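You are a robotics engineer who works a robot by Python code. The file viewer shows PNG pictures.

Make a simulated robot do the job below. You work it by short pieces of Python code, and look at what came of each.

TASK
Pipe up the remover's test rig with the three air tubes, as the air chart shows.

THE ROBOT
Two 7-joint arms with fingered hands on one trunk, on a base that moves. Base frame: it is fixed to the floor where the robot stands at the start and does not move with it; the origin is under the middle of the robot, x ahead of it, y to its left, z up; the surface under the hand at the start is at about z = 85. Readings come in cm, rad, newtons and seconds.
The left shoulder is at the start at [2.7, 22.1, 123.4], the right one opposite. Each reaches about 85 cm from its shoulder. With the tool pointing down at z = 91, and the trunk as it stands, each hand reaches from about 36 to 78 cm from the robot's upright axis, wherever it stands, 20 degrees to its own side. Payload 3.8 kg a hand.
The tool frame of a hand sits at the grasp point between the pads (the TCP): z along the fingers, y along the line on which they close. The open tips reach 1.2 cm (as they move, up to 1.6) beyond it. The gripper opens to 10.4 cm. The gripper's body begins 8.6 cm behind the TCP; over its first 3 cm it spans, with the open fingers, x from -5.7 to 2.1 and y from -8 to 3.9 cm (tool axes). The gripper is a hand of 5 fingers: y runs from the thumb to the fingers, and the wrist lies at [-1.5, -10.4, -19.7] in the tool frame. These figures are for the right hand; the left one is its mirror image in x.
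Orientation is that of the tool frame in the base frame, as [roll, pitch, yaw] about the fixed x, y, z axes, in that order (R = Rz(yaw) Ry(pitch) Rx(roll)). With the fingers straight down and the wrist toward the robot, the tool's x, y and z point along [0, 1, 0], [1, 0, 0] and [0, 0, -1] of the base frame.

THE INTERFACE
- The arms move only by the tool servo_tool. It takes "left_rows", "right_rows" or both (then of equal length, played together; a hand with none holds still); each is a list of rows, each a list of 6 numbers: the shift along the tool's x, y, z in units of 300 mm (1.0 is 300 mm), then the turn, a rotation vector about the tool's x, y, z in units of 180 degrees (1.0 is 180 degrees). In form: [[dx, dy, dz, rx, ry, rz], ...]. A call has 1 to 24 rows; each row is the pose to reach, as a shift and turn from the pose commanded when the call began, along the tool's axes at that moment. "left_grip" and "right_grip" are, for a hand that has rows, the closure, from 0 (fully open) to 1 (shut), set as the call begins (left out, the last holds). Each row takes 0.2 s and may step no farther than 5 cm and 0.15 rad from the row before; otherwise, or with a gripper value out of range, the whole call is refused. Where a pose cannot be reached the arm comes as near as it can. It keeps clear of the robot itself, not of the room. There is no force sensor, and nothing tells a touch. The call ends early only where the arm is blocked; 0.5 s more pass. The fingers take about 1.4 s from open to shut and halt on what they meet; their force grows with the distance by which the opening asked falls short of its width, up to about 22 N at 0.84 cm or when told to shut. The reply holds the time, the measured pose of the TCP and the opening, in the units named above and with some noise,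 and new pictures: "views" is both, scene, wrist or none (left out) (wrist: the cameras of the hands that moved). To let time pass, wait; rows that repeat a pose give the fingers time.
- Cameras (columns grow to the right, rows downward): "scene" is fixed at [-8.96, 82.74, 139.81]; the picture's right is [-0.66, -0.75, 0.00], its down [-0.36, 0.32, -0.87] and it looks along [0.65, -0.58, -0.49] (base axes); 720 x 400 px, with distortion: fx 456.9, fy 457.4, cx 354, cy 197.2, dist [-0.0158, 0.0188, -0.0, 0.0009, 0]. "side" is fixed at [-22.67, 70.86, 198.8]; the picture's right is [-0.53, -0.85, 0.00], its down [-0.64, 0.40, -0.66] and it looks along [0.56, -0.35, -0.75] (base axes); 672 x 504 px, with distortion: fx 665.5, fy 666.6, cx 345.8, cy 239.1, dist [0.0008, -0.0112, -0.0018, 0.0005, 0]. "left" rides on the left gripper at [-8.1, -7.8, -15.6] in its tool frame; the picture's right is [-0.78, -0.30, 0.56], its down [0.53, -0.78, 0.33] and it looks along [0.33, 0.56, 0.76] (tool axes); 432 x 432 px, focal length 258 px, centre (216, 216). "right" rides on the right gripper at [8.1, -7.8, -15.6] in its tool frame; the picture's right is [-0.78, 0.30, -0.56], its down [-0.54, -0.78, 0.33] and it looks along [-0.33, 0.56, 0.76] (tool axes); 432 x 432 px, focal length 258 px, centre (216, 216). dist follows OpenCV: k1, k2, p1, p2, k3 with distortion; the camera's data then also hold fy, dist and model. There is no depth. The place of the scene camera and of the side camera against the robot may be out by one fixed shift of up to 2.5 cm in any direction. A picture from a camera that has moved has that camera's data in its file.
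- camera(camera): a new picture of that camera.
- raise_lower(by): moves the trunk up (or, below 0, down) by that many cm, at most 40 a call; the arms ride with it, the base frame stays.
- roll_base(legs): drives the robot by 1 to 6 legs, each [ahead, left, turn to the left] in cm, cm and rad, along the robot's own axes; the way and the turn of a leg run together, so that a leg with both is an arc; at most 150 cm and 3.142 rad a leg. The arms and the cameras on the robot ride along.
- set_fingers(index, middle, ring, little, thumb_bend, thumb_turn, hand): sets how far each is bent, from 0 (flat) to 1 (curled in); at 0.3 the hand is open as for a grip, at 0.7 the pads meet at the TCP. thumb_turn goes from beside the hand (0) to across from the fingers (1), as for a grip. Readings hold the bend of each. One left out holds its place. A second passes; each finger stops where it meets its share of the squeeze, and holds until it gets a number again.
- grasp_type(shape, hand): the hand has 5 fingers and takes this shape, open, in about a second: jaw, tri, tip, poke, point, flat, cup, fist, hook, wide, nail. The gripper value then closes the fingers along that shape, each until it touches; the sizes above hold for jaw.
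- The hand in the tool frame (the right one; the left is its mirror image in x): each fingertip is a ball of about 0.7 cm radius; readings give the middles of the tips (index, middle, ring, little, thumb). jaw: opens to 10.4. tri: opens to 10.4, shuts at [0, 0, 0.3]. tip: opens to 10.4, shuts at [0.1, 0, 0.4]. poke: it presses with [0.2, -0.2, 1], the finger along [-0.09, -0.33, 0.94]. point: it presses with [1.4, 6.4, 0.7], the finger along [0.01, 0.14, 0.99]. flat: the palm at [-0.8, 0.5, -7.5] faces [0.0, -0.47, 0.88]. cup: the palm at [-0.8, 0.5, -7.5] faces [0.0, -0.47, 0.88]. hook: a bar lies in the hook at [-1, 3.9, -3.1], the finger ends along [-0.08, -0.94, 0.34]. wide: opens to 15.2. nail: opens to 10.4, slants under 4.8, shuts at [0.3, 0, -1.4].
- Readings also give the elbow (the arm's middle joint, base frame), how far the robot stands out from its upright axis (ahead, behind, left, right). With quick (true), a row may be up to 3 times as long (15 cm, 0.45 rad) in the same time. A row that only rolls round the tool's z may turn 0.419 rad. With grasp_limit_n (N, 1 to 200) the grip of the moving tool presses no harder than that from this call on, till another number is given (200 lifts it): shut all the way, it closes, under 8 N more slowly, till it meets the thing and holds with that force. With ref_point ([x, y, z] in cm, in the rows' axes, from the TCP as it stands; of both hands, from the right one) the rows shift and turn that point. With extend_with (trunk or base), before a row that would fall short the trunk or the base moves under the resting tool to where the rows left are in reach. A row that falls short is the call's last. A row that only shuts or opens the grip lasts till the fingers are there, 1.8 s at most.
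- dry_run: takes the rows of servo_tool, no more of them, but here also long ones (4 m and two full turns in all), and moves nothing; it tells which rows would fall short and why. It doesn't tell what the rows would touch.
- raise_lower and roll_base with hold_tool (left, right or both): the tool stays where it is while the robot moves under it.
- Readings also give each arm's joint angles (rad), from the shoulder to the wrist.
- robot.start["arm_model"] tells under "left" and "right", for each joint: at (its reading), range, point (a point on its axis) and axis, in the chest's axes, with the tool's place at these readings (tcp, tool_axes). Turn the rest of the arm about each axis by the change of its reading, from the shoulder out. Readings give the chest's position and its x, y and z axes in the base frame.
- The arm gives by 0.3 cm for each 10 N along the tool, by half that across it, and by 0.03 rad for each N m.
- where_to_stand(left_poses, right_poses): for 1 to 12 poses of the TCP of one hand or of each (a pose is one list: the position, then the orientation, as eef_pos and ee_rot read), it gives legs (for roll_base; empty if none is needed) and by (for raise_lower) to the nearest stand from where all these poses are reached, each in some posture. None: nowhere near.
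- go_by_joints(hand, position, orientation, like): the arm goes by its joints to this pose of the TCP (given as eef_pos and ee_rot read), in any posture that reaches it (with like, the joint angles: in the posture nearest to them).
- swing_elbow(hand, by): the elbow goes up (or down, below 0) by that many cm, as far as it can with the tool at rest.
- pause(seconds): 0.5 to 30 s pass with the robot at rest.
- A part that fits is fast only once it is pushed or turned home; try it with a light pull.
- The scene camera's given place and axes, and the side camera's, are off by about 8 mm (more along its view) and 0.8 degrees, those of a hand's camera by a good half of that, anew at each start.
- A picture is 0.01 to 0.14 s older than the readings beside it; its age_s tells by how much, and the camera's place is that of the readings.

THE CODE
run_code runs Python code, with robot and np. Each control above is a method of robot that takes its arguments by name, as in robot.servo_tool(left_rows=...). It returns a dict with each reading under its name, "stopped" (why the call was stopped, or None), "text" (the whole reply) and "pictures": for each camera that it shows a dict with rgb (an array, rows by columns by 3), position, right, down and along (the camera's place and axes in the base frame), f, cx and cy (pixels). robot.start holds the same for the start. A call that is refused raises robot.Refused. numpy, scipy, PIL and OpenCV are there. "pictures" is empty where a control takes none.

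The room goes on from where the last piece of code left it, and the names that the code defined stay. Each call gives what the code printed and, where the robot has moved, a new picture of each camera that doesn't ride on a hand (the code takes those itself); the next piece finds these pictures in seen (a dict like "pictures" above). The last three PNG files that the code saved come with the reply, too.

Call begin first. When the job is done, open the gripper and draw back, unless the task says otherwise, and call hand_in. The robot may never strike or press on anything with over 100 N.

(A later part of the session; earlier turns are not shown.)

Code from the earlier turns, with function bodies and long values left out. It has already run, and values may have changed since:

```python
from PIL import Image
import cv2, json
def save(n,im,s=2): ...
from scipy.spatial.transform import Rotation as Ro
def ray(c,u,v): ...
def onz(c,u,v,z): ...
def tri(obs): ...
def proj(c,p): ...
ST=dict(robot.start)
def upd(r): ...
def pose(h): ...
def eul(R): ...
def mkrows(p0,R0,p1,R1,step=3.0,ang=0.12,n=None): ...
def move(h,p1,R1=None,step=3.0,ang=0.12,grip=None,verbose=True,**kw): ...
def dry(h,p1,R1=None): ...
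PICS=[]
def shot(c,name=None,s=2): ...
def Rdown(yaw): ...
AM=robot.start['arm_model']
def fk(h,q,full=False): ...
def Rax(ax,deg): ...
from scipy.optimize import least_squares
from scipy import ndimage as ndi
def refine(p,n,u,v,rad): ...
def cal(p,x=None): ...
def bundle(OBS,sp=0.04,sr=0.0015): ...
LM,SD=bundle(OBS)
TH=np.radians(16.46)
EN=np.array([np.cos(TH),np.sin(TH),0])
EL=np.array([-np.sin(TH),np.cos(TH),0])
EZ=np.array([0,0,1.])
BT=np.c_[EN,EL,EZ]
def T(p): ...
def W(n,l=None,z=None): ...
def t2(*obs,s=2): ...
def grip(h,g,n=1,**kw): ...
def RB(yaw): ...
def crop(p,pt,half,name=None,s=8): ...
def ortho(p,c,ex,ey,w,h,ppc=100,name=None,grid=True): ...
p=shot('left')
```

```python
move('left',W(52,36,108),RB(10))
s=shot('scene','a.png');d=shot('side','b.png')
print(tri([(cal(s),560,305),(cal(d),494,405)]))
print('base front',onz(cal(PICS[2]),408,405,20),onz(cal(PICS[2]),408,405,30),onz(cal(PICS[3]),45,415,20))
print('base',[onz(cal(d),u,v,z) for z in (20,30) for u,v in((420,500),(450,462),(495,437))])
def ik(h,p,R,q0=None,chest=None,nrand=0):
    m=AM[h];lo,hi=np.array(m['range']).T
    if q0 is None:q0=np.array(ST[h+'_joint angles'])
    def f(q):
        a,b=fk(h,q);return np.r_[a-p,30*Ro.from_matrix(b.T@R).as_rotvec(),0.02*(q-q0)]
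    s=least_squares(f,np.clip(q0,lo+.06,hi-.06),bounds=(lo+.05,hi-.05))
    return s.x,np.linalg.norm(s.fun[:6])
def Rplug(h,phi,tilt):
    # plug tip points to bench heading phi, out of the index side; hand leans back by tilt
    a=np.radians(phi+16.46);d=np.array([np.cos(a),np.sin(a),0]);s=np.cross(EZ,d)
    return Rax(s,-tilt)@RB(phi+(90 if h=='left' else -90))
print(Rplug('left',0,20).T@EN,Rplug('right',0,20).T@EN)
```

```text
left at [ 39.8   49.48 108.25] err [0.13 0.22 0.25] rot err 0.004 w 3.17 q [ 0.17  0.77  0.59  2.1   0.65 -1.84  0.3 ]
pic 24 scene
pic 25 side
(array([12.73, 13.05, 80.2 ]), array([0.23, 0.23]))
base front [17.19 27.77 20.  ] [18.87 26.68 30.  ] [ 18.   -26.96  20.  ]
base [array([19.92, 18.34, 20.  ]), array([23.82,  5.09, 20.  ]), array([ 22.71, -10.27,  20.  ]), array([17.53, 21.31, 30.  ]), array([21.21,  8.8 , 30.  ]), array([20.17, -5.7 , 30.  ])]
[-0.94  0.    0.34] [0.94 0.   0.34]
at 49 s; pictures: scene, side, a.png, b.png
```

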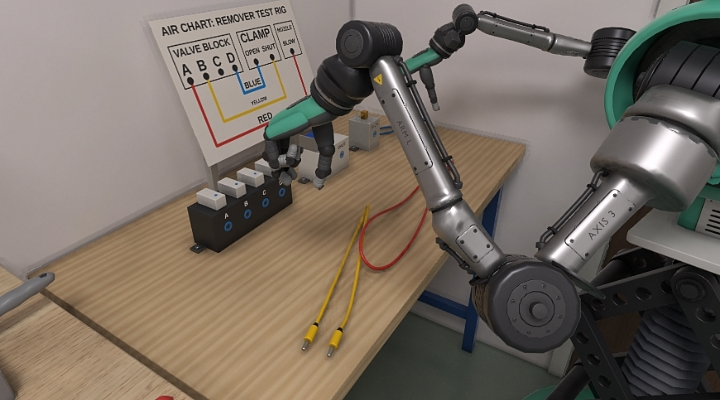

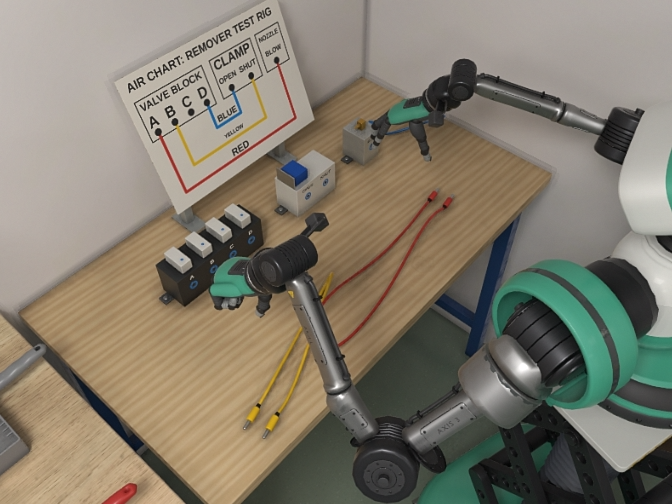

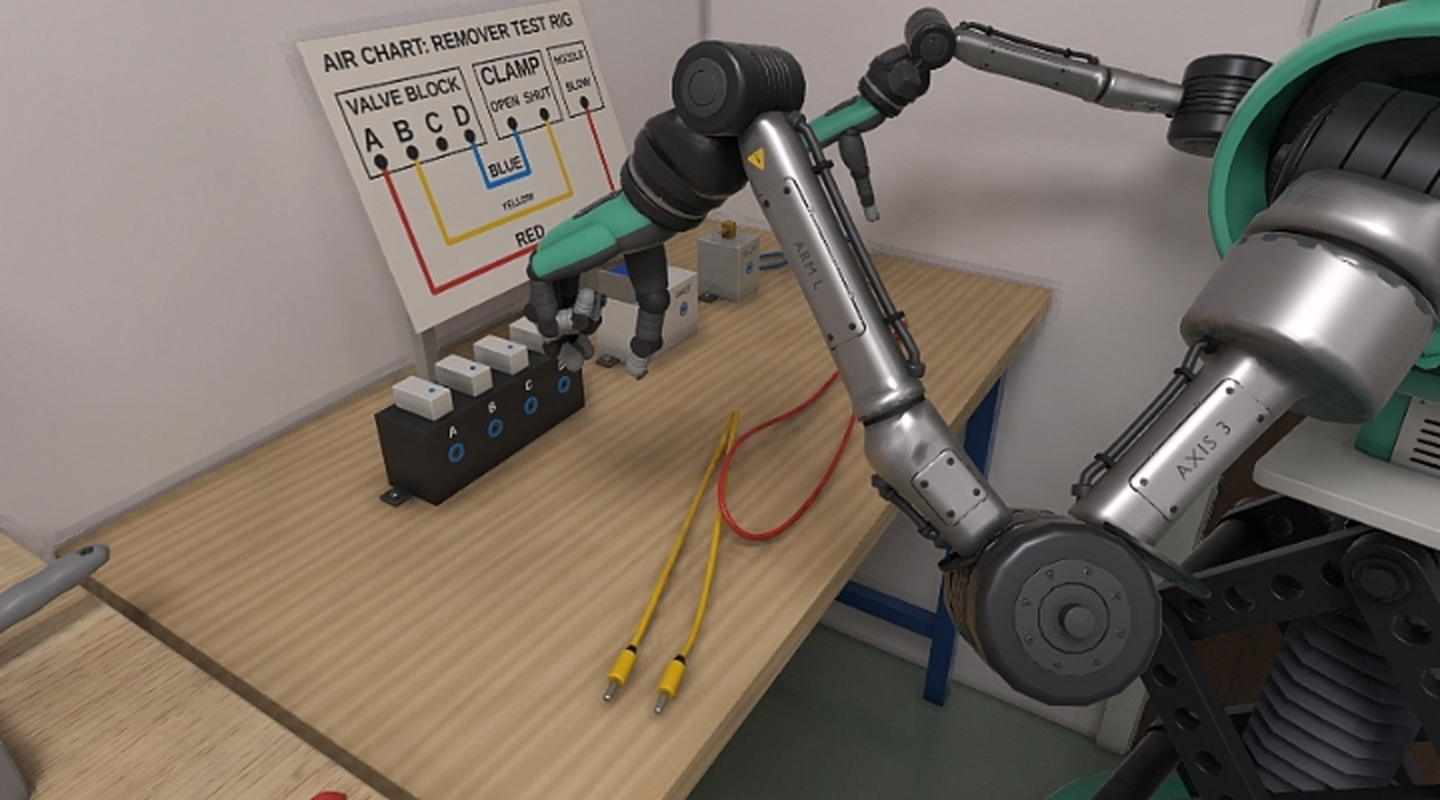

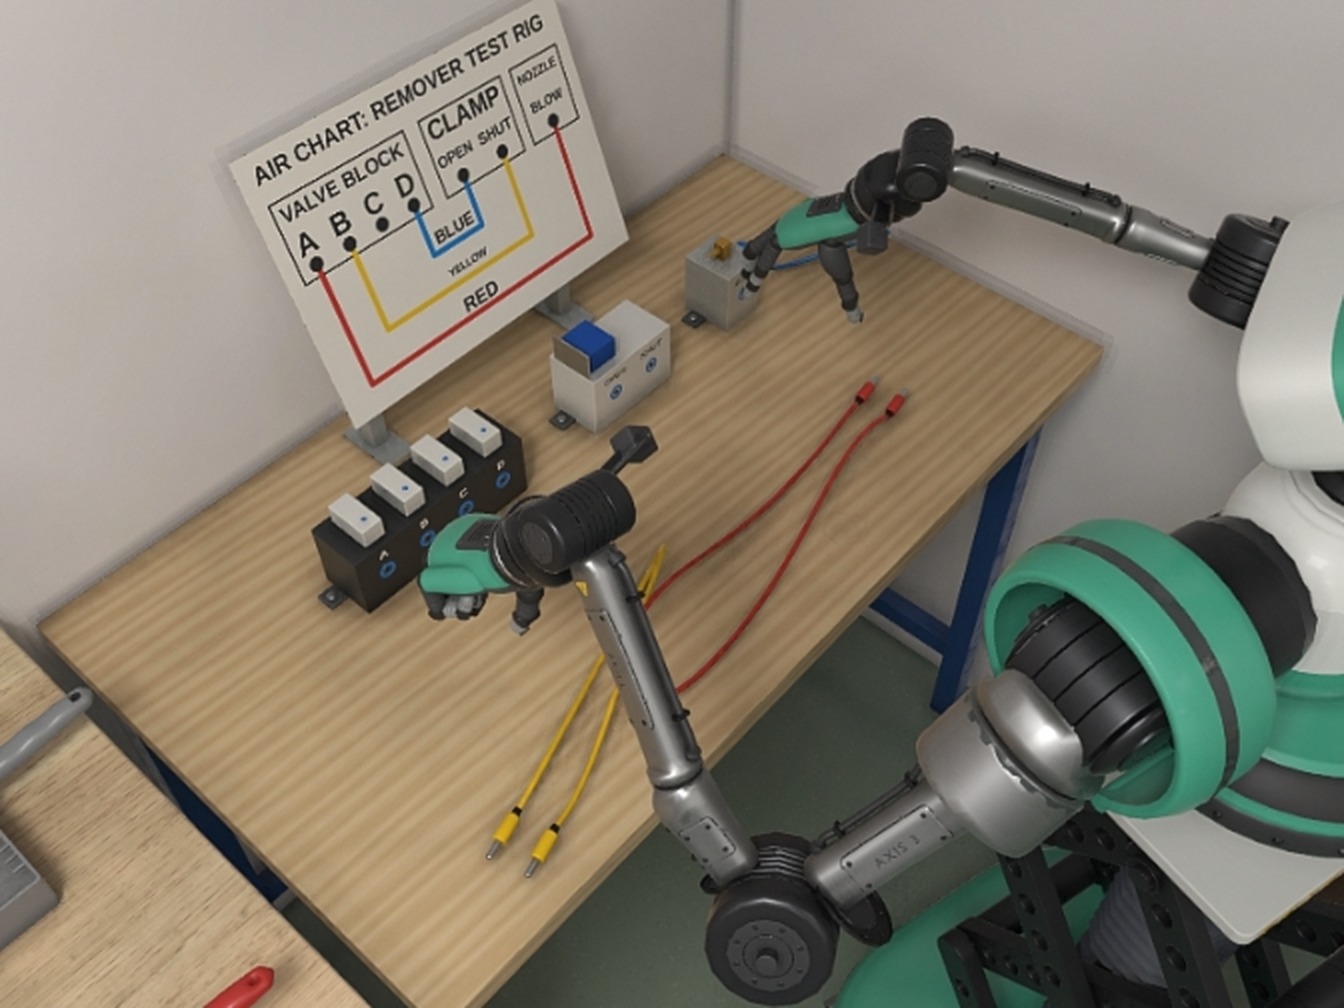

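```python
def virt(n,l,hd=0,dz=0):
    a=TH+np.radians(hd);Rz=Ro.from_euler('z',a).as_matrix()
    return Rz@np.array(robot.start['chest axes']).T, W(n,l,0)+Rz@np.array([-1.15,0,123.57+dz])
def fkc(h,q,C,c):
    m=AM[h];R=np.eye(3);t=np.zeros(3);pts=[]
    for i in range(7):
        a=np.array(m['axis'][i]);a=a/np.linalg.norm(a);p=np.array(m['point'][i]);pts.append(R@p+t)
        K=np.array([[0,-a[2],a[1]],[a[2],0,-a[0]],[-a[1],a[0],0]]);th=q[i]-m['at'][i]
        Ri=np.eye(3)+np.sin(th)*K+(1-np.cos(th))*K@K
        t=R@(p-Ri@p)+t;R=R@Ri
    return C@(R@np.array(m['tcp'])+t)+c,C@R@np.array(m['tool_axes']).T,np.array(pts)@C.T+c
QN=np.array([0.6,0.6,-0.2,1.6,0.7,-1.3,0.3])
def ikv(h,p,R,Cc,q0=QN):
    lo,hi=np.array(AM[h]['range']).T
    def f(q):
        a,b,_=fkc(h,q,*Cc);return np.r_[a-p,30*Ro.from_matrix(b.T@R).as_rotvec(),0.05*(q-QN)]
    s=least_squares(f,np.clip(q0,lo+.1,hi-.1),bounds=(lo+.08,hi-.08),max_nfev=60)
    return s.x,np.linalg.norm(s.fun[:6]),T(fkc(h,s.x,*Cc)[2][3])
Cc=virt(16,0)
for h in('left','right'):
  for n in('A','B','D','OPEN','SHUT','BLOW'):
    q,e,el=ikv(h,LM[n]-1.6*EN,Rplug(h,0,20),Cc);print(h,n,'%.2f'%e,q,el)
for h,pp,phi,tl in[('right',(84,-36.3,86),37,0),('right',(84,-36.3,86),37,20),('right',(84,-36.3,86),217,0),('right',(75,-42,86),45,0),('right',(75,-42,86),45,20),('right',(47,42.7,86),105,20),('left',(56,-24.7,86),-80,20)]:
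    q,e,el=ikv(h,W(pp),Rplug(h,phi,tl),Cc);print(h,pp,phi,tl,'%.2f'%e,q,el)
```

```text
left A 0.00 [ 0.54  0.25 -0.27  1.5  -0.36 -1.71  1.77] [34.58 28.57 99.46]
left B 0.00 [ 0.56  0.14 -0.32  1.48 -0.45 -1.76  1.81] [35.2  25.27 99.21]
left D 0.00 [ 0.66 -0.01 -0.51  1.34 -0.47 -1.86  1.98] [ 37.37  20.51 100.68]
left OPEN 0.00 [ 1.07 -0.32 -1.    0.68 -0.   -1.83  2.45] [ 42.49  10.52 110.45]
left SHUT 2.90 [ 1.31 -0.32 -1.57  0.67  0.69 -1.75  2.69] [ 44.2   10.08 114.86]
left BLOW 14.58 [ 1.31 -0.32 -1.57  0.88  0.73 -1.68  2.83] [ 44.22  10.08 114.9 ]
right A 19.38 [ 1.31 -0.32 -1.57  0.93  0.73 -1.62  2.86] [ 44.19 -10.08 114.83]
right B 15.42 [ 1.31 -0.32 -1.57  0.89  0.73 -1.67  2.83] [ 44.2  -10.08 114.85]
right D 7.79 [ 1.31 -0.32 -1.57  0.78  0.71 -1.73  2.76] [ 44.19 -10.08 114.83]
right OPEN 0.00 [ 0.87 -0.25 -0.72  0.95 -0.37 -1.88  2.25] [ 40.46 -13.01 105.74]
right SHUT 0.00 [ 0.76 -0.11 -0.65  1.17 -0.41 -1.9   2.13] [ 39.25 -17.01 102.91]
right BLOW 0.00 [ 0.56  0.12 -0.33  1.48 -0.47 -1.77  1.81] [ 35.35 -24.53  99.22]
right (84, -36.3, 86) 37 0 0.00 [ 1.04  0.29 -0.52  0.64  0.02 -1.19  1.11] [ 43.82 -29.09 109.66]
right (84, -36.3, 86) 37 20 0.00 [ 0.74  0.37 -0.24  1.03  0.05 -1.04  1.14] [ 38.28 -31.89 103.68]
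right (84, -36.3, 86) 217 0 12.50 [ 1.35  0.37 -1.11  0.19  1.57 -1.63 -2.44] [ 46.25 -30.31 116.89]
right (75, -42, 86) 45 0 0.00 [ 0.58  0.56 -0.27  1.32  0.12 -1.31  0.9 ] [ 33.77 -36.87 102.85]
right (75, -42, 86) 45 20 0.00 [ 0.37  0.51  0.02  1.44  0.28 -1.08  0.85] [ 29.42 -36.33  99.97]
right (47, 42.7, 86) 105 20 7.91 [ 0.84 -0.32 -1.57  1.27  0.17 -1.03  1.6 ] [ 37.74 -10.08 104.42]
left (56, -24.7, 86) -80 20 0.00 [ 0.67 -0.21 -1.29  1.38 -0.1  -1.4   1.64] [ 35.57  13.14 100.99]
at 49 s; pictures: none, as the robot has not moved
```

```python
move('right',[46,-12,108],Rdown(10));move('left',[44,28,108],Rdown(0))
print(ST['right_elbow'],ST['left_elbow'],ST['stands out'],ST['robot x, y, heading'])
r=upd(robot.roll_base(legs=[[0,0,0.2853],[15,1,0]]))
print(r['text'])
```

```text
STOPPED: stopped in row 8 (right hand): the arm was blocked; the commanded pose is now the measured one
right at [ 47.63 -10.33 107.45] err [ 1.63  1.67 -0.55] rot err 0.047 w 10.4 q [ 1.2   0.81 -0.99  2.11  0.91 -1.53  0.88]
left at [ 44.18  28.09 107.82] err [ 0.18  0.09 -0.18] rot err 0.009 w 3.17 q [ 0.45  0.83 -0.03  2.25  0.8  -1.78  0.51]
[23.74, -41.17, 115.76] [12.93, 43.86, 106.39] [55.5, 31.6, 51.5, 48.8] [-0.07, 0.28, 0.002]
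STOPPED: stopped in leg 1: the robot was blocked; the commanded pose is now the measured one
time: 54.8
left_eef_pos: [43.68, 28.81, 107.82]
left_ee_rot: [-3.138, 0.003, 1.591]
left_grip_width: 3.17
left_shape: tri
left_bend: [0.58, 0.58, 0.95, 0.97, 0.58, 1.0]
left_fingertips: [[-0.87, 2.28, 0.38], [0.83, 2.23, 0.34], [2.51, -0.75, -5.62], [3.59, -0.85, -6.23], [0.01, -2.39, 0.32]]
left_joint angles: [0.447, 0.827, -0.024, 2.251, 0.805, -1.775, 0.513]
left_elbow: [12.31, 43.71, 106.2]
right_eef_pos: [47.77, -9.53, 107.55]
right_ee_rot: [3.132, 0.003, 1.805]
right_grip_width: 10.4
right_shape: jaw
right_bend: [0.3, 0.3, 0.3, 0.3, 0.3, 0.97]
right_fingertips: [[0.56, 5.82, 0.25], [-1.11, 5.97, 0.33], [-2.85, 5.98, -0.01], [-4.36, 5.72, -1.91], [0.0, -5.9, 0.13]]
right_joint angles: [1.199, 0.808, -0.995, 2.105, 0.908, -1.529, 0.878]
right_elbow: [23.87, -41.42, 115.9]
trunk travel left (down, up): [-30.8, 14.8]
robot x, y, heading: [-0.32, -0.05, 0.012]
stands out: [55.5, 31.8, 51.5, 48.8]
chest position: [-1.25, -0.02, 123.67]
chest axes: [[0.9981, 0.0142, -0.0595], [-0.0143, 0.9999, 0.0], [0.0595, 0.0009, 0.9982]]
stopped in leg 1: the robot was blocked; the commanded pose is now the measured one
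at 55 s; pictures: scene, side
```

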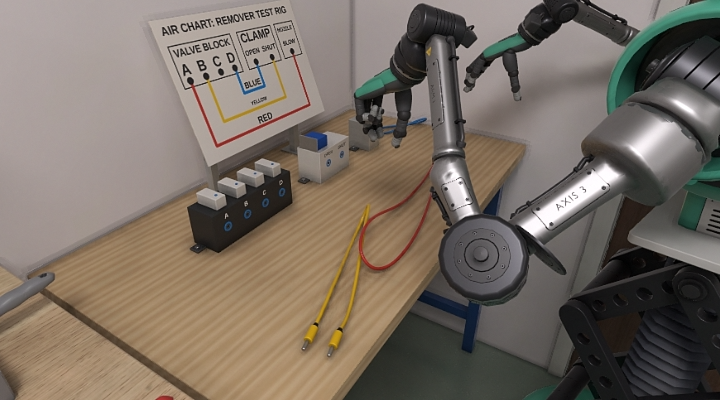

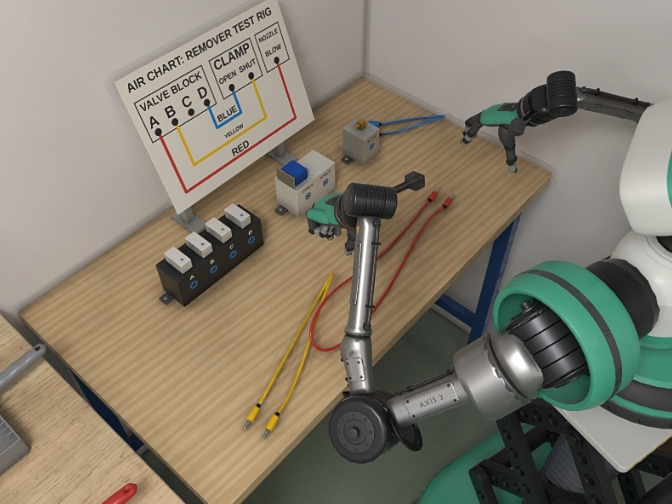

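```python
class Halt(Exception):pass
def upd(r,ok=False):
    for k,v in r.items():
        if k not in('pictures',): ST[k]=v
    if r.get('stopped'):
        print('STOPPED:',r['stopped'])
        if not ok: raise Halt(r['stopped'])
    return r
print(T(ST['right_elbow']))
r=upd(robot.swing_elbow(hand='right',by=-12))
print(T(ST['right_elbow']),ST['stands out'],ST['right_joint angles'],ST['right_eef_pos'])
```

```text
[ 11.16 -46.49 115.9 ]
[ 12.95 -36.38 103.45] [55.5, 31.8, 51.5, 38.3] [0.744, 0.374, -0.461, 2.105, 0.492, -1.864, 0.483] [47.75, -9.54, 107.52]
at 56 s; pictures: scene, side
```

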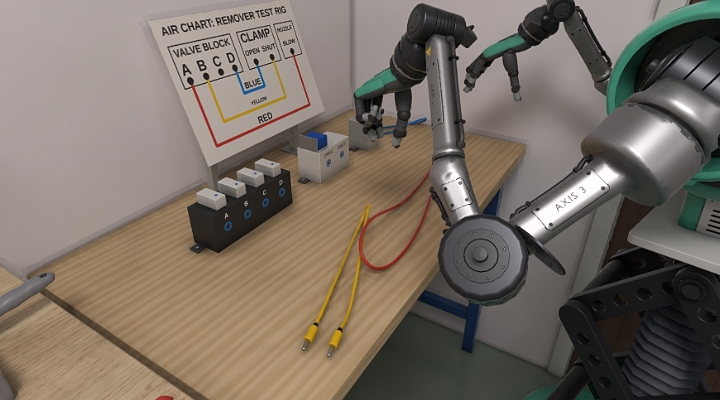

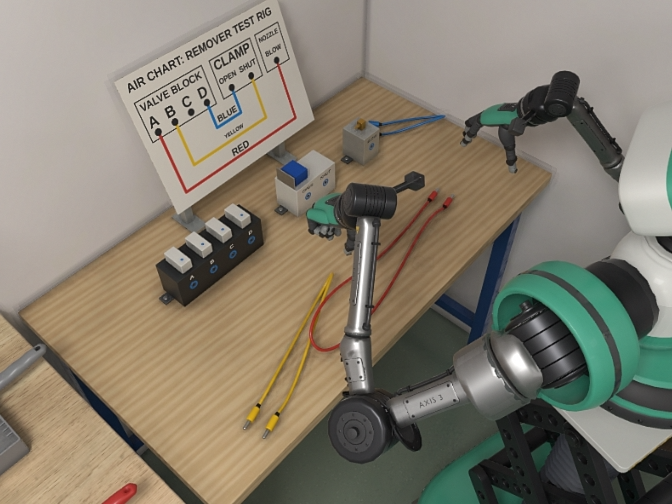

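```python
r=upd(robot.roll_base(legs=[[-1,7,0]]))
print(ST['robot x, y, heading'],T(ST['right_elbow']),T(ST['left_elbow']))
r=upd(robot.roll_base(legs=[[0,0,TH-ST['robot x, y, heading'][2]]]))
def base():
    x,y,h=ST['robot x, y, heading'];b=T([x,y,0]);return np.array([b[0],b[1],np.degrees(h-TH)])
print(base(),T(ST['right_elbow']),T(ST['left_elbow']),T(ST['left_eef_pos']),T(ST['right_eef_pos']))
```

```text
[-1.45, 7.11, 0.011] [ 13.81 -29.66 103.72] [ 25.07  45.18 106.28]
[0.64 7.03 0.33] [ 23.62 -24.52 103.64] [ 13.57  50.61 106.04] [ 44.89  35.15 107.73] [ 48.57  -3.18 107.49]
at 59 s; pictures: scene, side
```

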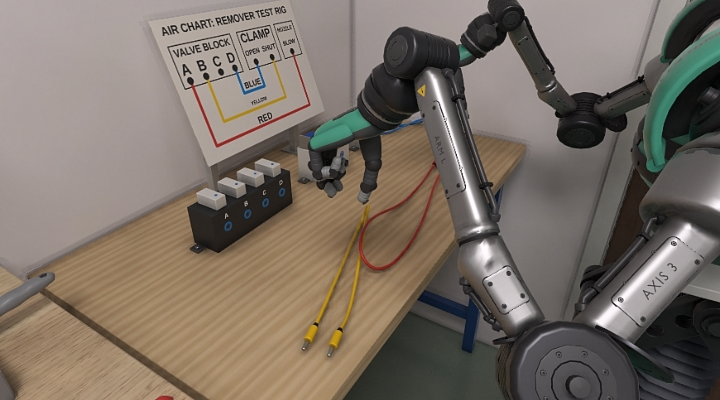

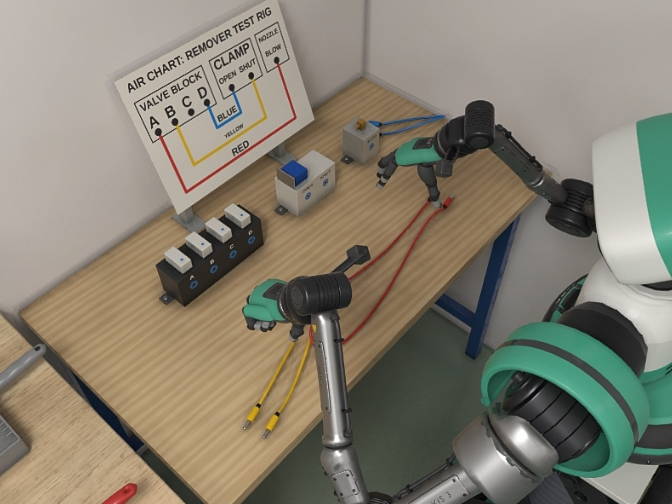

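```python
print('nb bench far corner',t2((6,347,194),(12,304,227),(22,208,160)))
print('nb near corner',T(onz(cal(PICS[12]),115/2,848/2,92)))
print('plate',tri([(cal(PICS[24]),627,237),(cal(PICS[25]),553,408)]))
r=upd(robot.roll_base(legs=[[9,0,0]]))
print(base(),T(ST['right_elbow']),T(ST['left_elbow']),T(ST['left_eef_pos']),T(ST['right_eef_pos']))
shot('left','a.png');shot('right','b.png');
```

```text
nb bench far corner (array([100.22,  61.94,  89.91]), array([0.2 , 0.27, 0.07]))
nb near corner [37.61 59.47 92.  ]
plate (array([ 3.62, 14.88, 99.44]), array([2.38, 2.38]))
[ 9.94  7.1  -0.07] [ 32.42 -24.39 103.69] [ 22.55  50.54 106.32] [ 53.67  35.15 107.86] [ 57.49  -3.06 107.51]
pic 26 left
pic 27 right
at 61 s; pictures: scene, side, a.png, b.png
```

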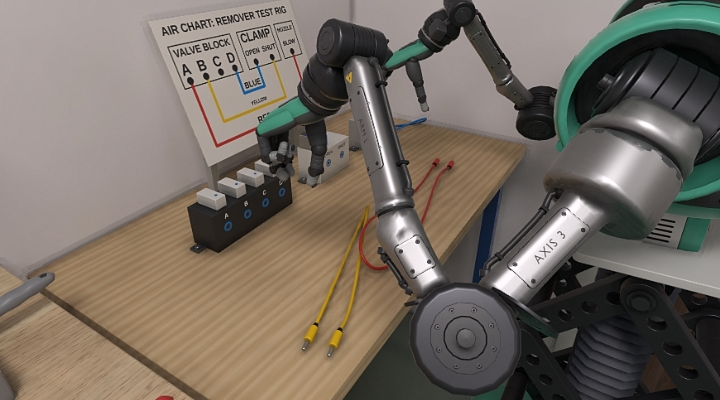

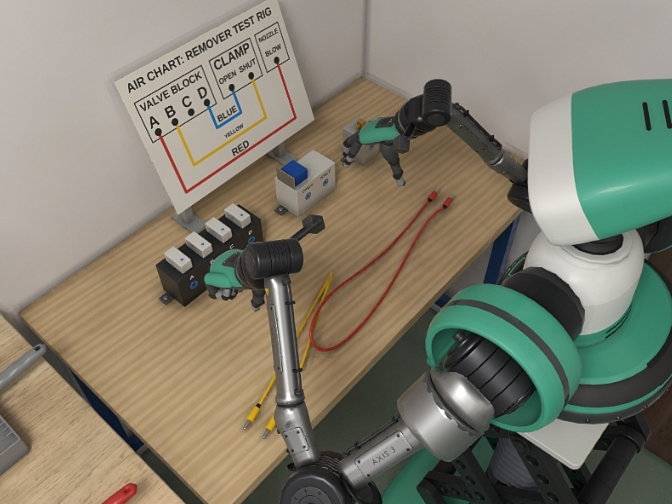

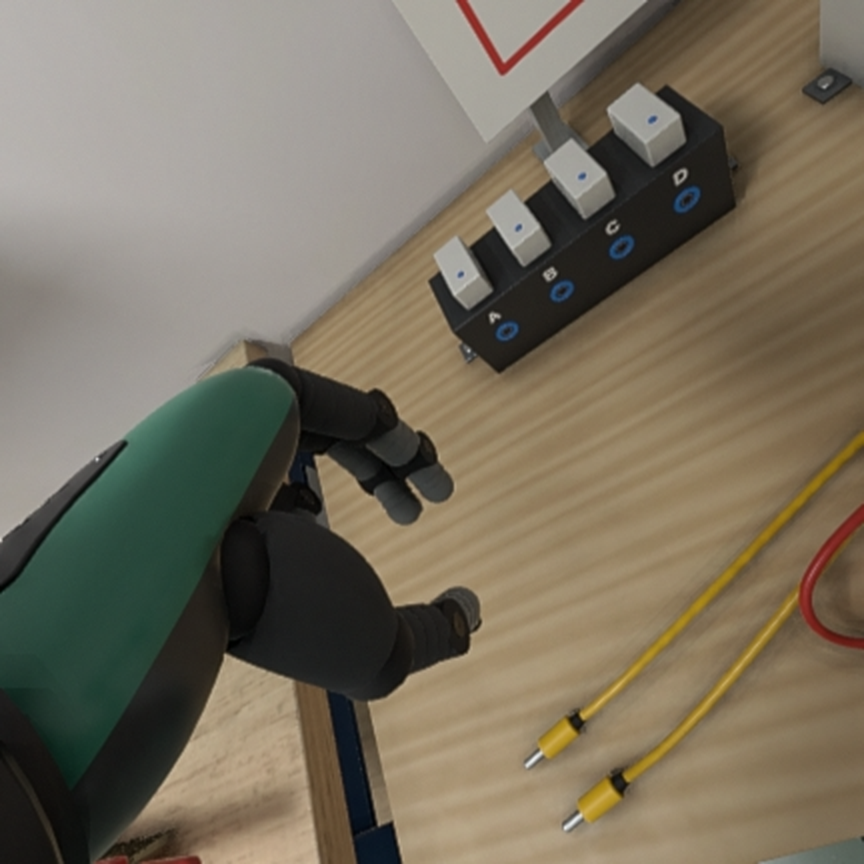

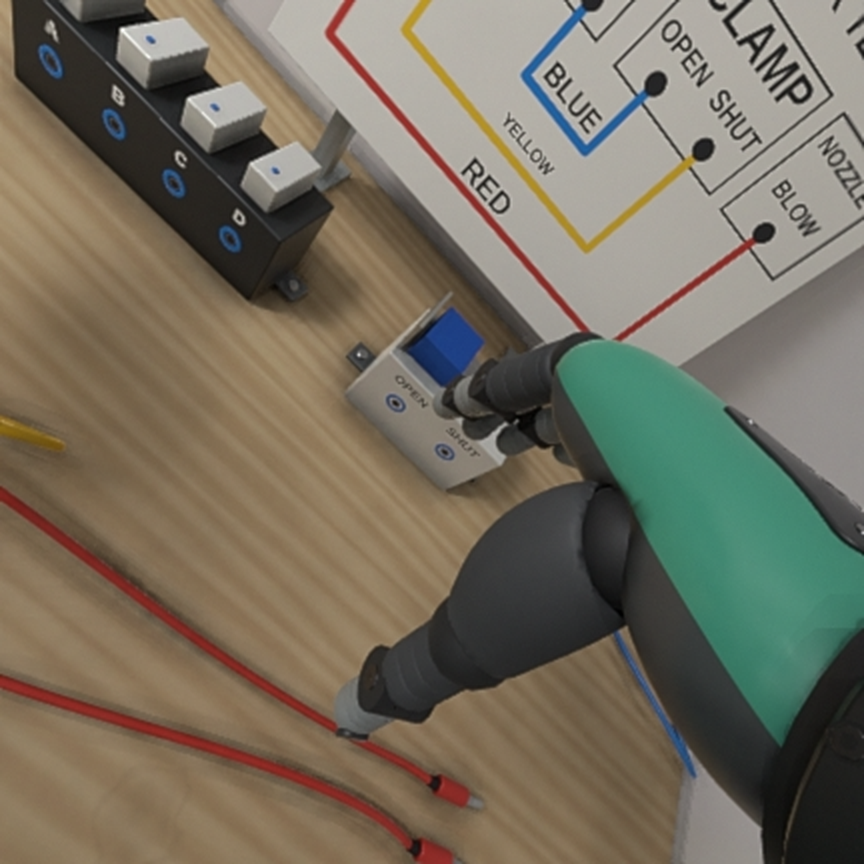

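```python
r=upd(robot.roll_base(legs=[[6,0,0]]))
print(base(),T(ST['right_elbow']),T(ST['left_elbow']),T(ST['left_eef_pos']),T(ST['right_eef_pos']))
def check(p,names=None,pr=True):
    c=cal(p);out=[]
    for n in (names or LM):
        if (LM[n]-c['position'])@c['along']<3:continue
        u,v=proj(c,LM[n]);dist=(LM[n]-c['position'])@c['along']
        if not(10<u<p['rgb'].shape[1]-10 and 10<v<p['rgb'].shape[0]-10):continue
        rad=(0.55 if n[0]=='v' else 1.2 if n[0]=='c' else 1.35)*c['f']/dist*np.linalg.norm(LM[n]-c['position'])/dist
        r=refine(p,n,u,v,rad)
        if r is None:continue
        out.append((n,r[0],r[1],r[0]-u,r[1]-v))
        if pr:print('  ',n,'%.2f %.2f px'%(r[0]-u,r[1]-v),'(%.2f cm)'%(np.hypot(r[0]-u,r[1]-v)*dist/c['f']))
    return out
check(PICS[26]);check(PICS[27]);
p=shot('left');check(p);p=shot('right');check(p);
```

```text
[15.74  7.18  0.21] [ 38.18 -24.72 103.82] [ 28.44  50.34 106.17] [ 59.67  35.19 107.88] [ 63.38  -3.16 107.51]
   A 0.58 -0.24 px (0.11 cm)
   B 0.52 -0.17 px (0.09 cm)
   C 0.36 -0.03 px (0.06 cm)
   D 0.22 0.06 px (0.03 cm)
   vA 0.58 0.08 px (0.09 cm)
   vB 0.65 -0.06 px (0.10 cm)
   vC 0.54 0.12 px (0.08 cm)
   vD 0.36 0.18 px (0.05 cm)
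   A -0.24 0.47 px (0.07 cm)
   B -0.31 0.36 px (0.07 cm)
   C -0.36 0.21 px (0.06 cm)
   D -0.53 0.15 px (0.08 cm)
   OPEN -0.62 -0.35 px (0.12 cm)
   SHUT -0.30 -0.01 px (0.05 cm)
   cN -1.22 0.32 px (0.19 cm)
   cO -1.08 0.65 px (0.17 cm)
   cS -1.14 0.58 px (0.18 cm)
   vB -0.17 0.92 px (0.12 cm)
   vC -0.40 0.69 px (0.11 cm)
   vD -0.51 0.52 px (0.10 cm)
pic 28 left
   A -0.09 -0.11 px (0.02 cm)
   B -0.14 -0.10 px (0.03 cm)
   C -0.09 -0.01 px (0.01 cm)
   D -0.07 -0.16 px (0.02 cm)
   vA -0.02 -0.10 px (0.01 cm)
   vB 0.04 -0.08 px (0.01 cm)
   vC -0.00 0.07 px (0.01 cm)
   vD -0.00 0.11 px (0.01 cm)
pic 29 right
   B -1.17 0.24 px (0.16 cm)
   C -0.89 0.62 px (0.15 cm)
   D -1.00 0.58 px (0.16 cm)
   OPEN -1.12 -0.18 px (0.17 cm)
   SHUT -0.99 0.63 px (0.18 cm)
   cN -0.64 0.49 px (0.11 cm)
   cO -0.73 0.56 px (0.11 cm)
   cS -0.69 0.56 px (0.11 cm)
   vB -0.99 0.84 px (0.15 cm)
   vC -0.96 0.83 px (0.15 cm)
   vD -0.97 0.74 px (0.15 cm)
at 62 s; pictures: scene, side
```

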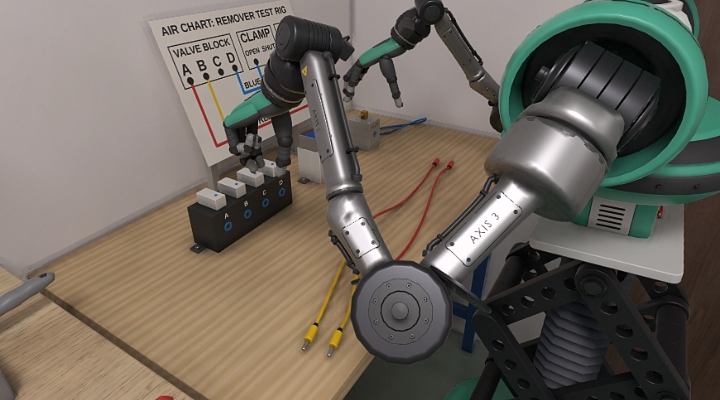

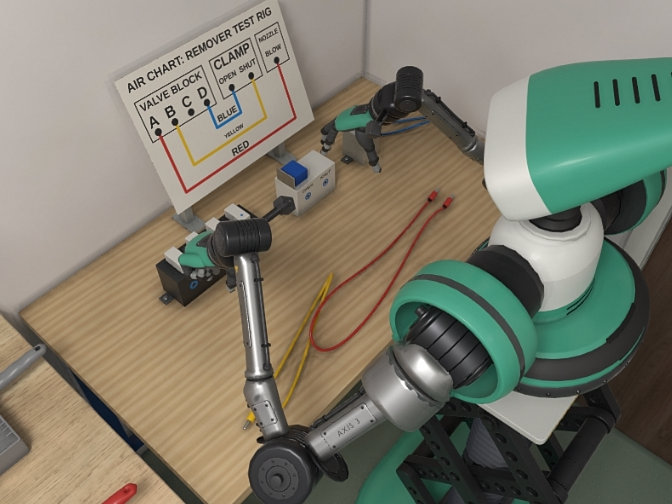

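```python
def cur(): return np.array(ST['chest axes']).T,np.array(ST['chest position'])
for Cc,nm in((cur(),'cur'),(virt(18,4),'18,4')):
  for h,pp,phi,tl in[('right',(84.3,-36.3,86),37,25),('right',(84.3,-36.3,105),37,25),('right',(82.3,-33,86),31,25),('right',(52,-25.5,86),-80,25),('right',(52,-25.5,86),-40,25),('left',(56,-24.7,86),-80,25)]:
    q,e,el=ikv(h,W(pp),Rplug(h,phi,tl),Cc);print(nm,h,pp,phi,tl,'%.2f'%e,q,el)
def info():
    for h in('left','right'):print('  ',h,'tcp',T(pose(h)[0]),'elbow',T(ST[h+'_elbow']),'w',ST[h+'_grip_width'])
upd(robot.grasp_type(shape='tip',hand='right'));grip('right',0.72)
move('right',W(68,-20,108),Rplug('right',60,15));info()
move('right',W(76,-36,102),Rplug('right',45,25));info()
shot('right','a.png');
```

```text
cur right (84.3, -36.3, 86) 37 25 0.00 [ 0.77  0.44 -0.15  0.88  0.2  -0.86  0.99] [ 38.08 -27.12 105.21]
cur right (84.3, -36.3, 105) 37 25 0.00 [ 0.95  0.54 -0.15  1.16  0.28 -1.31  0.96] [ 40.04 -29.66 109.86]
cur right (82.3, -33, 86) 31 25 0.00 [ 0.64  0.39 -0.13  1.11  0.03 -1.    1.21] [ 35.83 -25.91 102.39]
cur right (52, -25.5, 86) -80 25 6.93 [ 0.31 -0.32  0.35  1.6  -1.12 -1.93  2.53] [28.2  -6.81 97.03]
cur right (52, -25.5, 86) -40 25 0.00 [-0.01 -0.16 -0.03  1.99 -0.98 -1.93  2.08] [ 19.55 -10.51  94.48]
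cur left (56, -24.7, 86) -80 25 1.43 [ 0.96 -0.32 -1.57  1.16  0.17 -1.23  1.97] [ 39.27  17.17 106.78]
18,4 right (84.3, -36.3, 86) 37 25 0.00 [ 0.62  0.42 -0.1   1.12  0.14 -0.97  1.05] [ 37.62 -29.62 102.22]
18,4 right (84.3, -36.3, 105) 37 25 0.00 [ 0.84  0.52 -0.12  1.37  0.25 -1.41  1.02] [ 40.9  -32.39 107.41]
18,4 right (82.3, -33, 86) 31 25 0.00 [ 0.53  0.36 -0.11  1.3  -0.02 -1.09  1.25] [ 35.83 -28.1  100.19]
18,4 right (52, -25.5, 86) -80 25 8.92 [ 0.11 -0.32  0.19  1.76 -1.05 -1.93  2.6 ] [25.22 -9.43 95.66]
18,4 right (52, -25.5, 86) -40 25 0.00 [-0.09 -0.23 -0.1   2.06 -1.07 -1.93  2.1 ] [ 19.44 -11.19  94.86]
18,4 left (56, -24.7, 86) -80 25 0.00 [ 0.58 -0.31 -1.27  1.31 -0.22 -1.32  1.68] [ 35.07  14.61 100.42]
right w 2.94 bend [0.6, 0.93, 0.95, 0.96, 0.59, 1.0]
right at [ 70.76  -0.06 107.95] err [-0.12 -0.15 -0.05] rot err 0.002 w 2.93 q [ 0.6   0.48 -0.08  2.04  0.35 -1.85  0.82]
   left tcp [ 59.54  35.37 107.85] elbow [ 28.44  50.34 106.17] w 3.17
   right tcp [ 67.84 -20.11 107.95] elbow [ 34.49 -28.38 102.59] w 2.93
right at [ 83.34 -12.83 101.76] err [ 0.25  0.16 -0.24] rot err 0.005 w 2.93 q [ 0.59  0.52  0.15  1.56  0.35 -1.41  0.76]
   left tcp [ 59.56  35.32 107.85] elbow [ 28.44  50.34 106.17] w 3.17
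   right tcp [ 76.29 -35.92 101.76] elbow [ 33.73 -29.9  103.19] w 2.93
pic 30 right
at 69 s; pictures: scene, side, a.png
```

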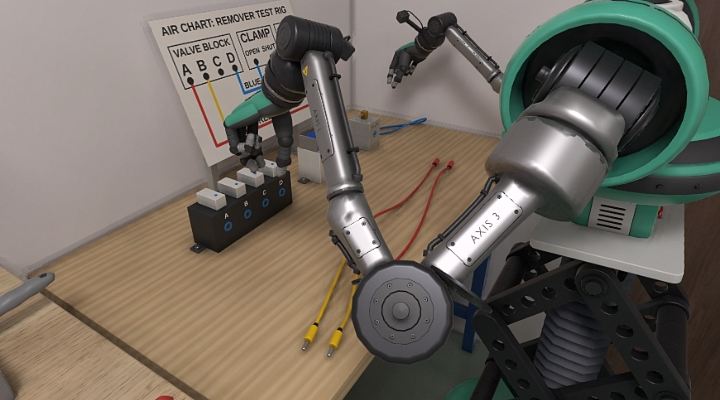

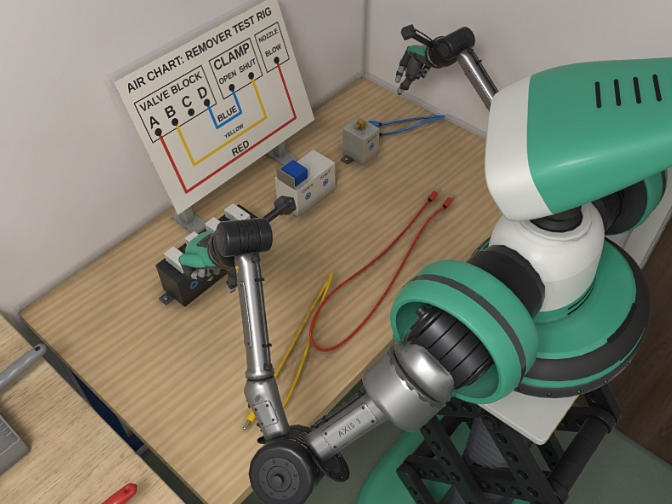

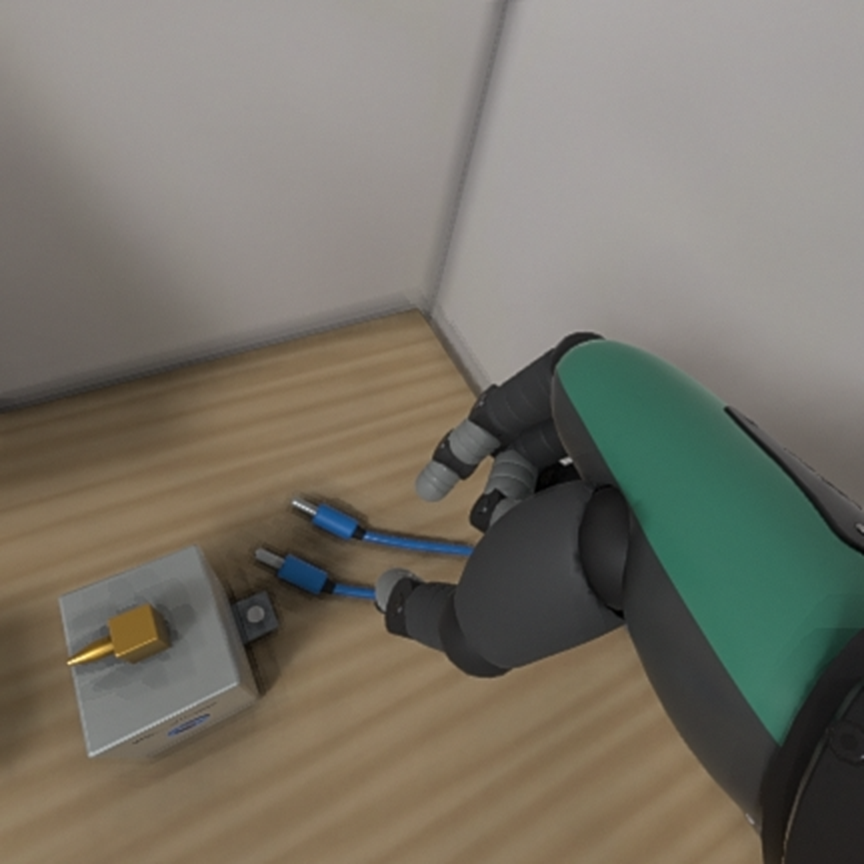

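```python
from scipy.optimize import minimize
LS,RS,LT,RT=2.7,0.65,1.7,0.3
def dirv(phi,el):
    a,e=np.radians(phi+16.46),np.radians(el);return np.array([np.cos(a)*np.cos(e),np.sin(a)*np.cos(e),np.sin(e)])
def angs(d):
    t=T(d);return np.degrees(np.arctan2(t[1],t[0])),np.degrees(np.arcsin(t[2]/np.linalg.norm(t)))
def outline(c,F,d,stem=LT):
    v=F-c['position'];v=v/np.linalg.norm(v);s=np.cross(d,v);s/=np.linalg.norm(s);u=np.cross(s,d)
    if u@v>0:u=-u   # u faces camera
    Pn=[]
    for sg in(1,-1):
        for t in np.linspace(0.15,LS-.15,10):Pn.append((F-t*d+sg*RS*s,sg*s,0))
        if stem>0.5:
            for t in np.linspace(0.3 if d@v<0 else 0.3+0.35*(d@v)/max(.3,-u@v),stem-.2,7):Pn.append((F+t*d+sg*RT*s,sg*s,1))
    fr=-1 if d@v<0 else 1  # front face seen -> far half of the rim is silhouette
    for a in np.radians([-60,-45,45,60] if fr<0 else [-60,-40,-20,0,20,40,60]):
        Pn.append((F+(RS-.04)*(fr*u*np.cos(a)+s*np.sin(a)),d,2))
    for a in np.radians([-40,-20,0,20,40]):
        Pn.append((F-LS*d+(RS-.04)*(u*np.cos(a)+s*np.sin(a)),-d,3))
    if stem>=LT:
        for a in np.radians([-30,0,30]):Pn.append((F+(LT-.04)*d+(RT-.08)*(fr*u*np.cos(a)+s*np.sin(a)),d,4))
    P_=np.array([x[0] for x in Pn]);N=np.array([x[1] for x in Pn]);K=np.array([x[2] for x in Pn])
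    a=proj(c,P_).T;b=proj(c,P_+.05*N).T-a;b/=np.linalg.norm(b,axis=1)[:,None]
    return a,b,K
def grads(p,sig):
    k=('g',sig)
    if k not in p:
        im=np.sqrt(p['rgb'].astype(float)+4);m=im.mean(2,keepdims=True);im=(im-m)*2+m
        p[k]=[np.stack([ndi.gaussian_filter(im[...,j],sig,order=o) for j in range(3)]) for o in((0,1),(1,0))]
    return p[k]
def pscore(p,c,F,d,sig,stem=LT):
    a,b,K=outline(c,F,d,stem);gx,gy=grads(p,sig)
    g=np.array([ndi.map_coordinates(gx[j],a.T[::-1],order=1)*b[:,0]+ndi.map_coordinates(gy[j],a.T[::-1],order=1)*b[:,1] for j in range(3)])
    return np.sqrt(np.linalg.norm(g,axis=0)*sig).mean()
def overlay(ps,F,d,name='o.png',stem=LT,extra=(),half=None,size=500):
    ims=[]
    for p in ps:
        c=cal(p);u,v=proj(c,F-0.4*d);hf=half or int(max(14,3.6*c['f']/((F-c['position'])@c['along'])));s=size/(2*hf)
        M=np.array([[s,0,size/2-s*u],[0,s,size/2-s*v]]);im=cv2.warpAffine(p['rgb'],M,(size,size),flags=cv2.INTER_CUBIC)
        a,b,K=outline(c,F,d,stem)
        for x in a:cv2.circle(im,tuple(int(round(k)) for k in M@np.r_[x,1]),1,(0,255,0),-1)
        for e in extra:cv2.circle(im,tuple(int(round(k)) for k in M@np.r_[proj(c,e),1]),2,(255,0,255),-1)
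        ims.append(im)
    while len(ims)>3 and len(ims)%3:ims.append(ims[0]*0)
    im=np.vstack([np.hstack(ims[i:i+3]) for i in range(0,len(ims),3)])
    if name:Image.fromarray(im).save(name)
    return im
def fitplug(ps,F0,d0,flat=False,fixz=None,stem=LT,name='o.png',sigs=(2.0,0.9),cs=None,prior=0.0):
    cs=cs or [cal(p) for p in ps];x0=np.r_[T(F0),np.array(angs(d0))/20];x=x0.copy()
    def un(x):
        F=W(x[:3])
        if fixz is not None:F[2]=fixz
        return F,dirv(x[3]*20,0 if flat else x[4]*20)
    for sig in sigs:
        f=lambda x:-sum(pscore(p,c,*un(x),sig,stem) for p,c in zip(ps,cs))+(prior+1e-4)*((x-x0)**2).sum()
        for st in(0.12,0.05):
            r=minimize(f,x,method='Nelder-Mead',options=dict(initial_simplex=np.vstack([x,x+st*sig*np.eye(5)]),xatol=3e-3,fatol=1e-4,maxfev=500));x=r.x
    F,d=un(x);print('plug F',T(F),'phi,el',np.array(angs(d)),'score %.3f'%(-r.fun/len(ps)))
    if name:overlay(ps,F,d,name,stem)
    return F,d
def guess(p,tip,back,z=85.75,s=2):
    c=cal(p);a=onz(c,(tip[0]+.5)/s-.5,(tip[1]+.5)/s-.5,z);b=onz(c,(back[0]+.5)/s-.5,(back[1]+.5)/s-.5,z)
    d=(a-b)/np.linalg.norm(a-b);return (a-LT*d+b+(LS+.75)*d)/2,d
F,d=guess(PICS[22],(618,570),(714,482));Y1=fitplug([PICS[i] for i in(6,22,26)],F,d,name='a.png')
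F,d=guess(PICS[30],(293,502),(365,535));B1=fitplug([PICS[i] for i in(30,3)],F,d,name='b.png')
F,d=guess(PICS[18],(356,773),(288,729));R1=fitplug([PICS[i] for i in(18,15,16)],F,d,name='c.png')
```

```text
plug F [46.8  44.05 85.46] phi,el [103.63   2.93] score 1.274
plug F [ 84.38 -35.16  86.35] phi,el [40.52  6.81] score 1.395
plug F [ 55.97 -25.8   85.83] phi,el [-81.57   3.47] score 1.135
at 69 s; pictures: a.png, b.png, c.png
```

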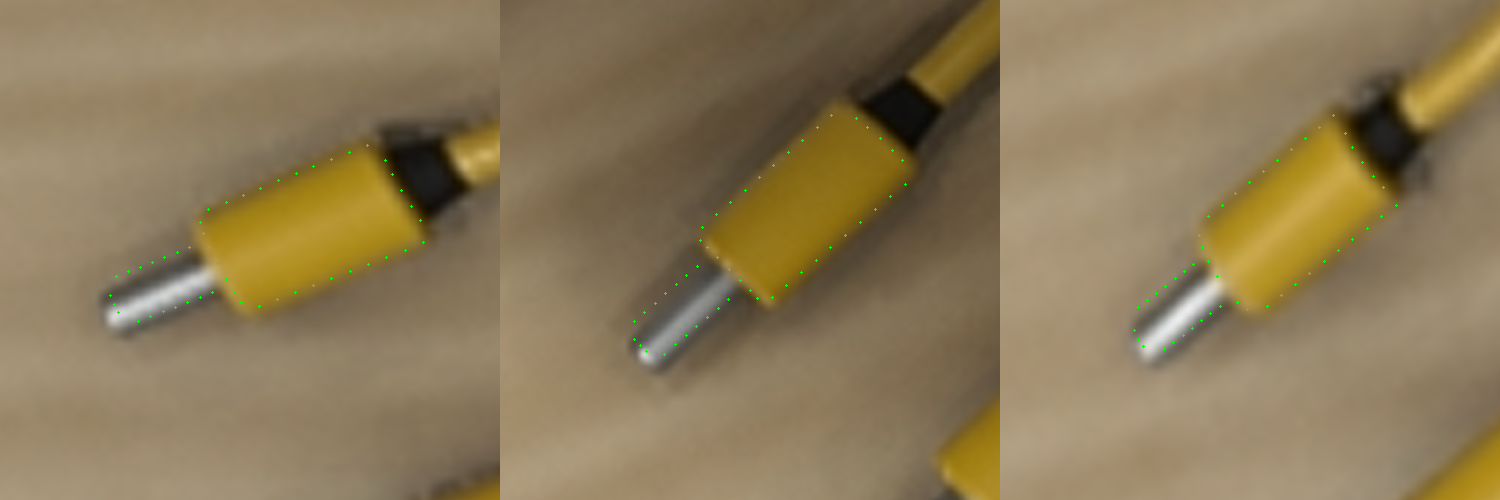

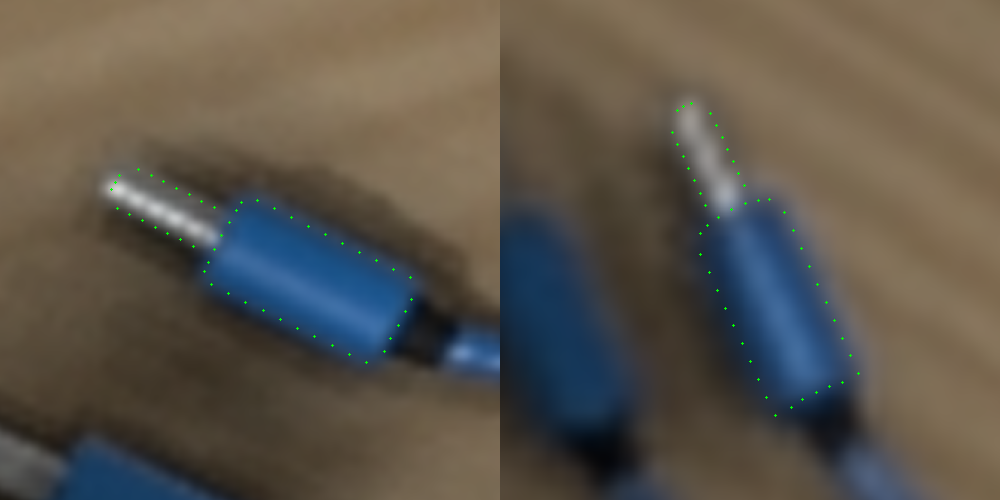

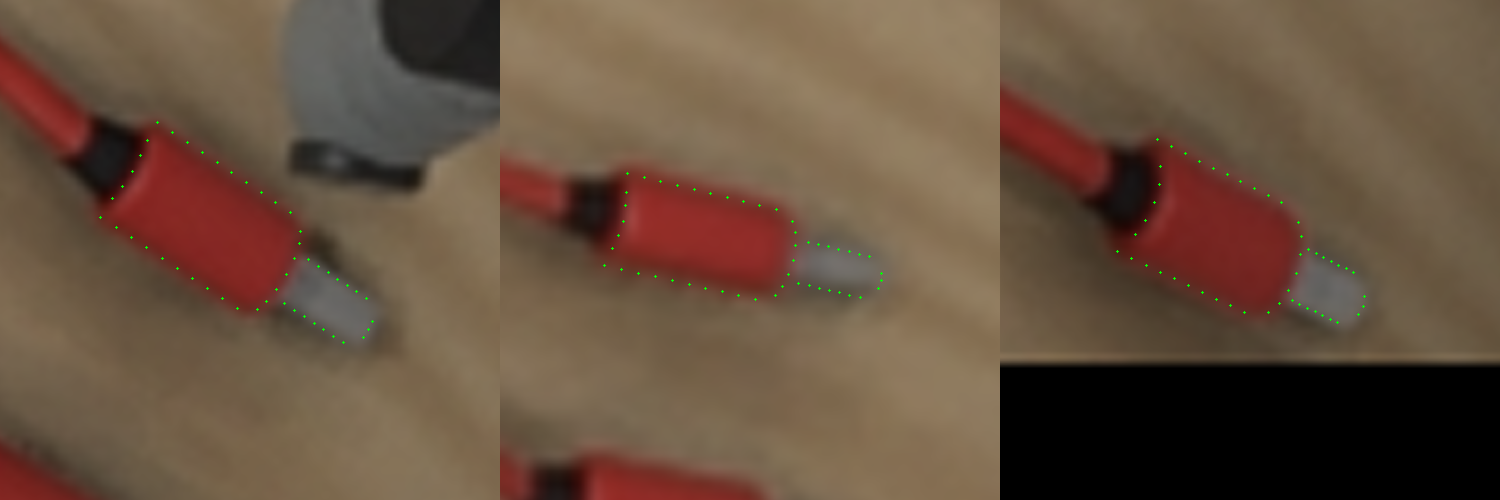

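```python
LS,LT=2.75,1.8
def gpose(h,F,d,tilt=25,back=1.55,zc=85.78):
    phi=angs(d)[0];R=Rplug(h,phi,tilt);G=F-back*d;G[2]=zc
    return G-R[:,2]*0.32,R
pg,Rg=gpose('right',*B1)
move('right',pg+W(-2,-2,11),Rg);p1=shot('right')
move('right',pg+[0,0,5],Rg);info();p2=shot('right','a.png')
B1=fitplug([PICS[30],p1,p2,PICS[3]],*B1,name='b.png')
fitplug([p1,p2],*B1,flat=True,fixz=85.68,name=None)
```

```text
right at [ 88.49 -13.75  97.17] err [-0.13 -0.05  0.1 ] rot err 0.003 w 2.93 q [ 0.7   0.47  0.08  1.26  0.26 -1.2   0.78]
pic 31 right
right at [ 90.03 -11.24  91.17] err [ 0.06 -0.03  0.1 ] rot err 0.006 w 2.93 q [ 0.72  0.41  0.04  1.09  0.19 -1.03  0.81]
   left tcp [ 59.56  35.34 107.85] elbow [ 28.44  50.34 106.17] w 3.17
   right tcp [ 83.16 -36.29  91.17] elbow [ 37.25 -26.38 104.07] w 2.93
pic 32 right
plug F [ 84.53 -35.23  86.16] phi,el [40.72  8.29] score 1.354
plug F [ 84.63 -35.35  85.68] phi,el [38.29  0.  ] score 1.330
at 71 s; pictures: scene, side, a.png, b.png
```

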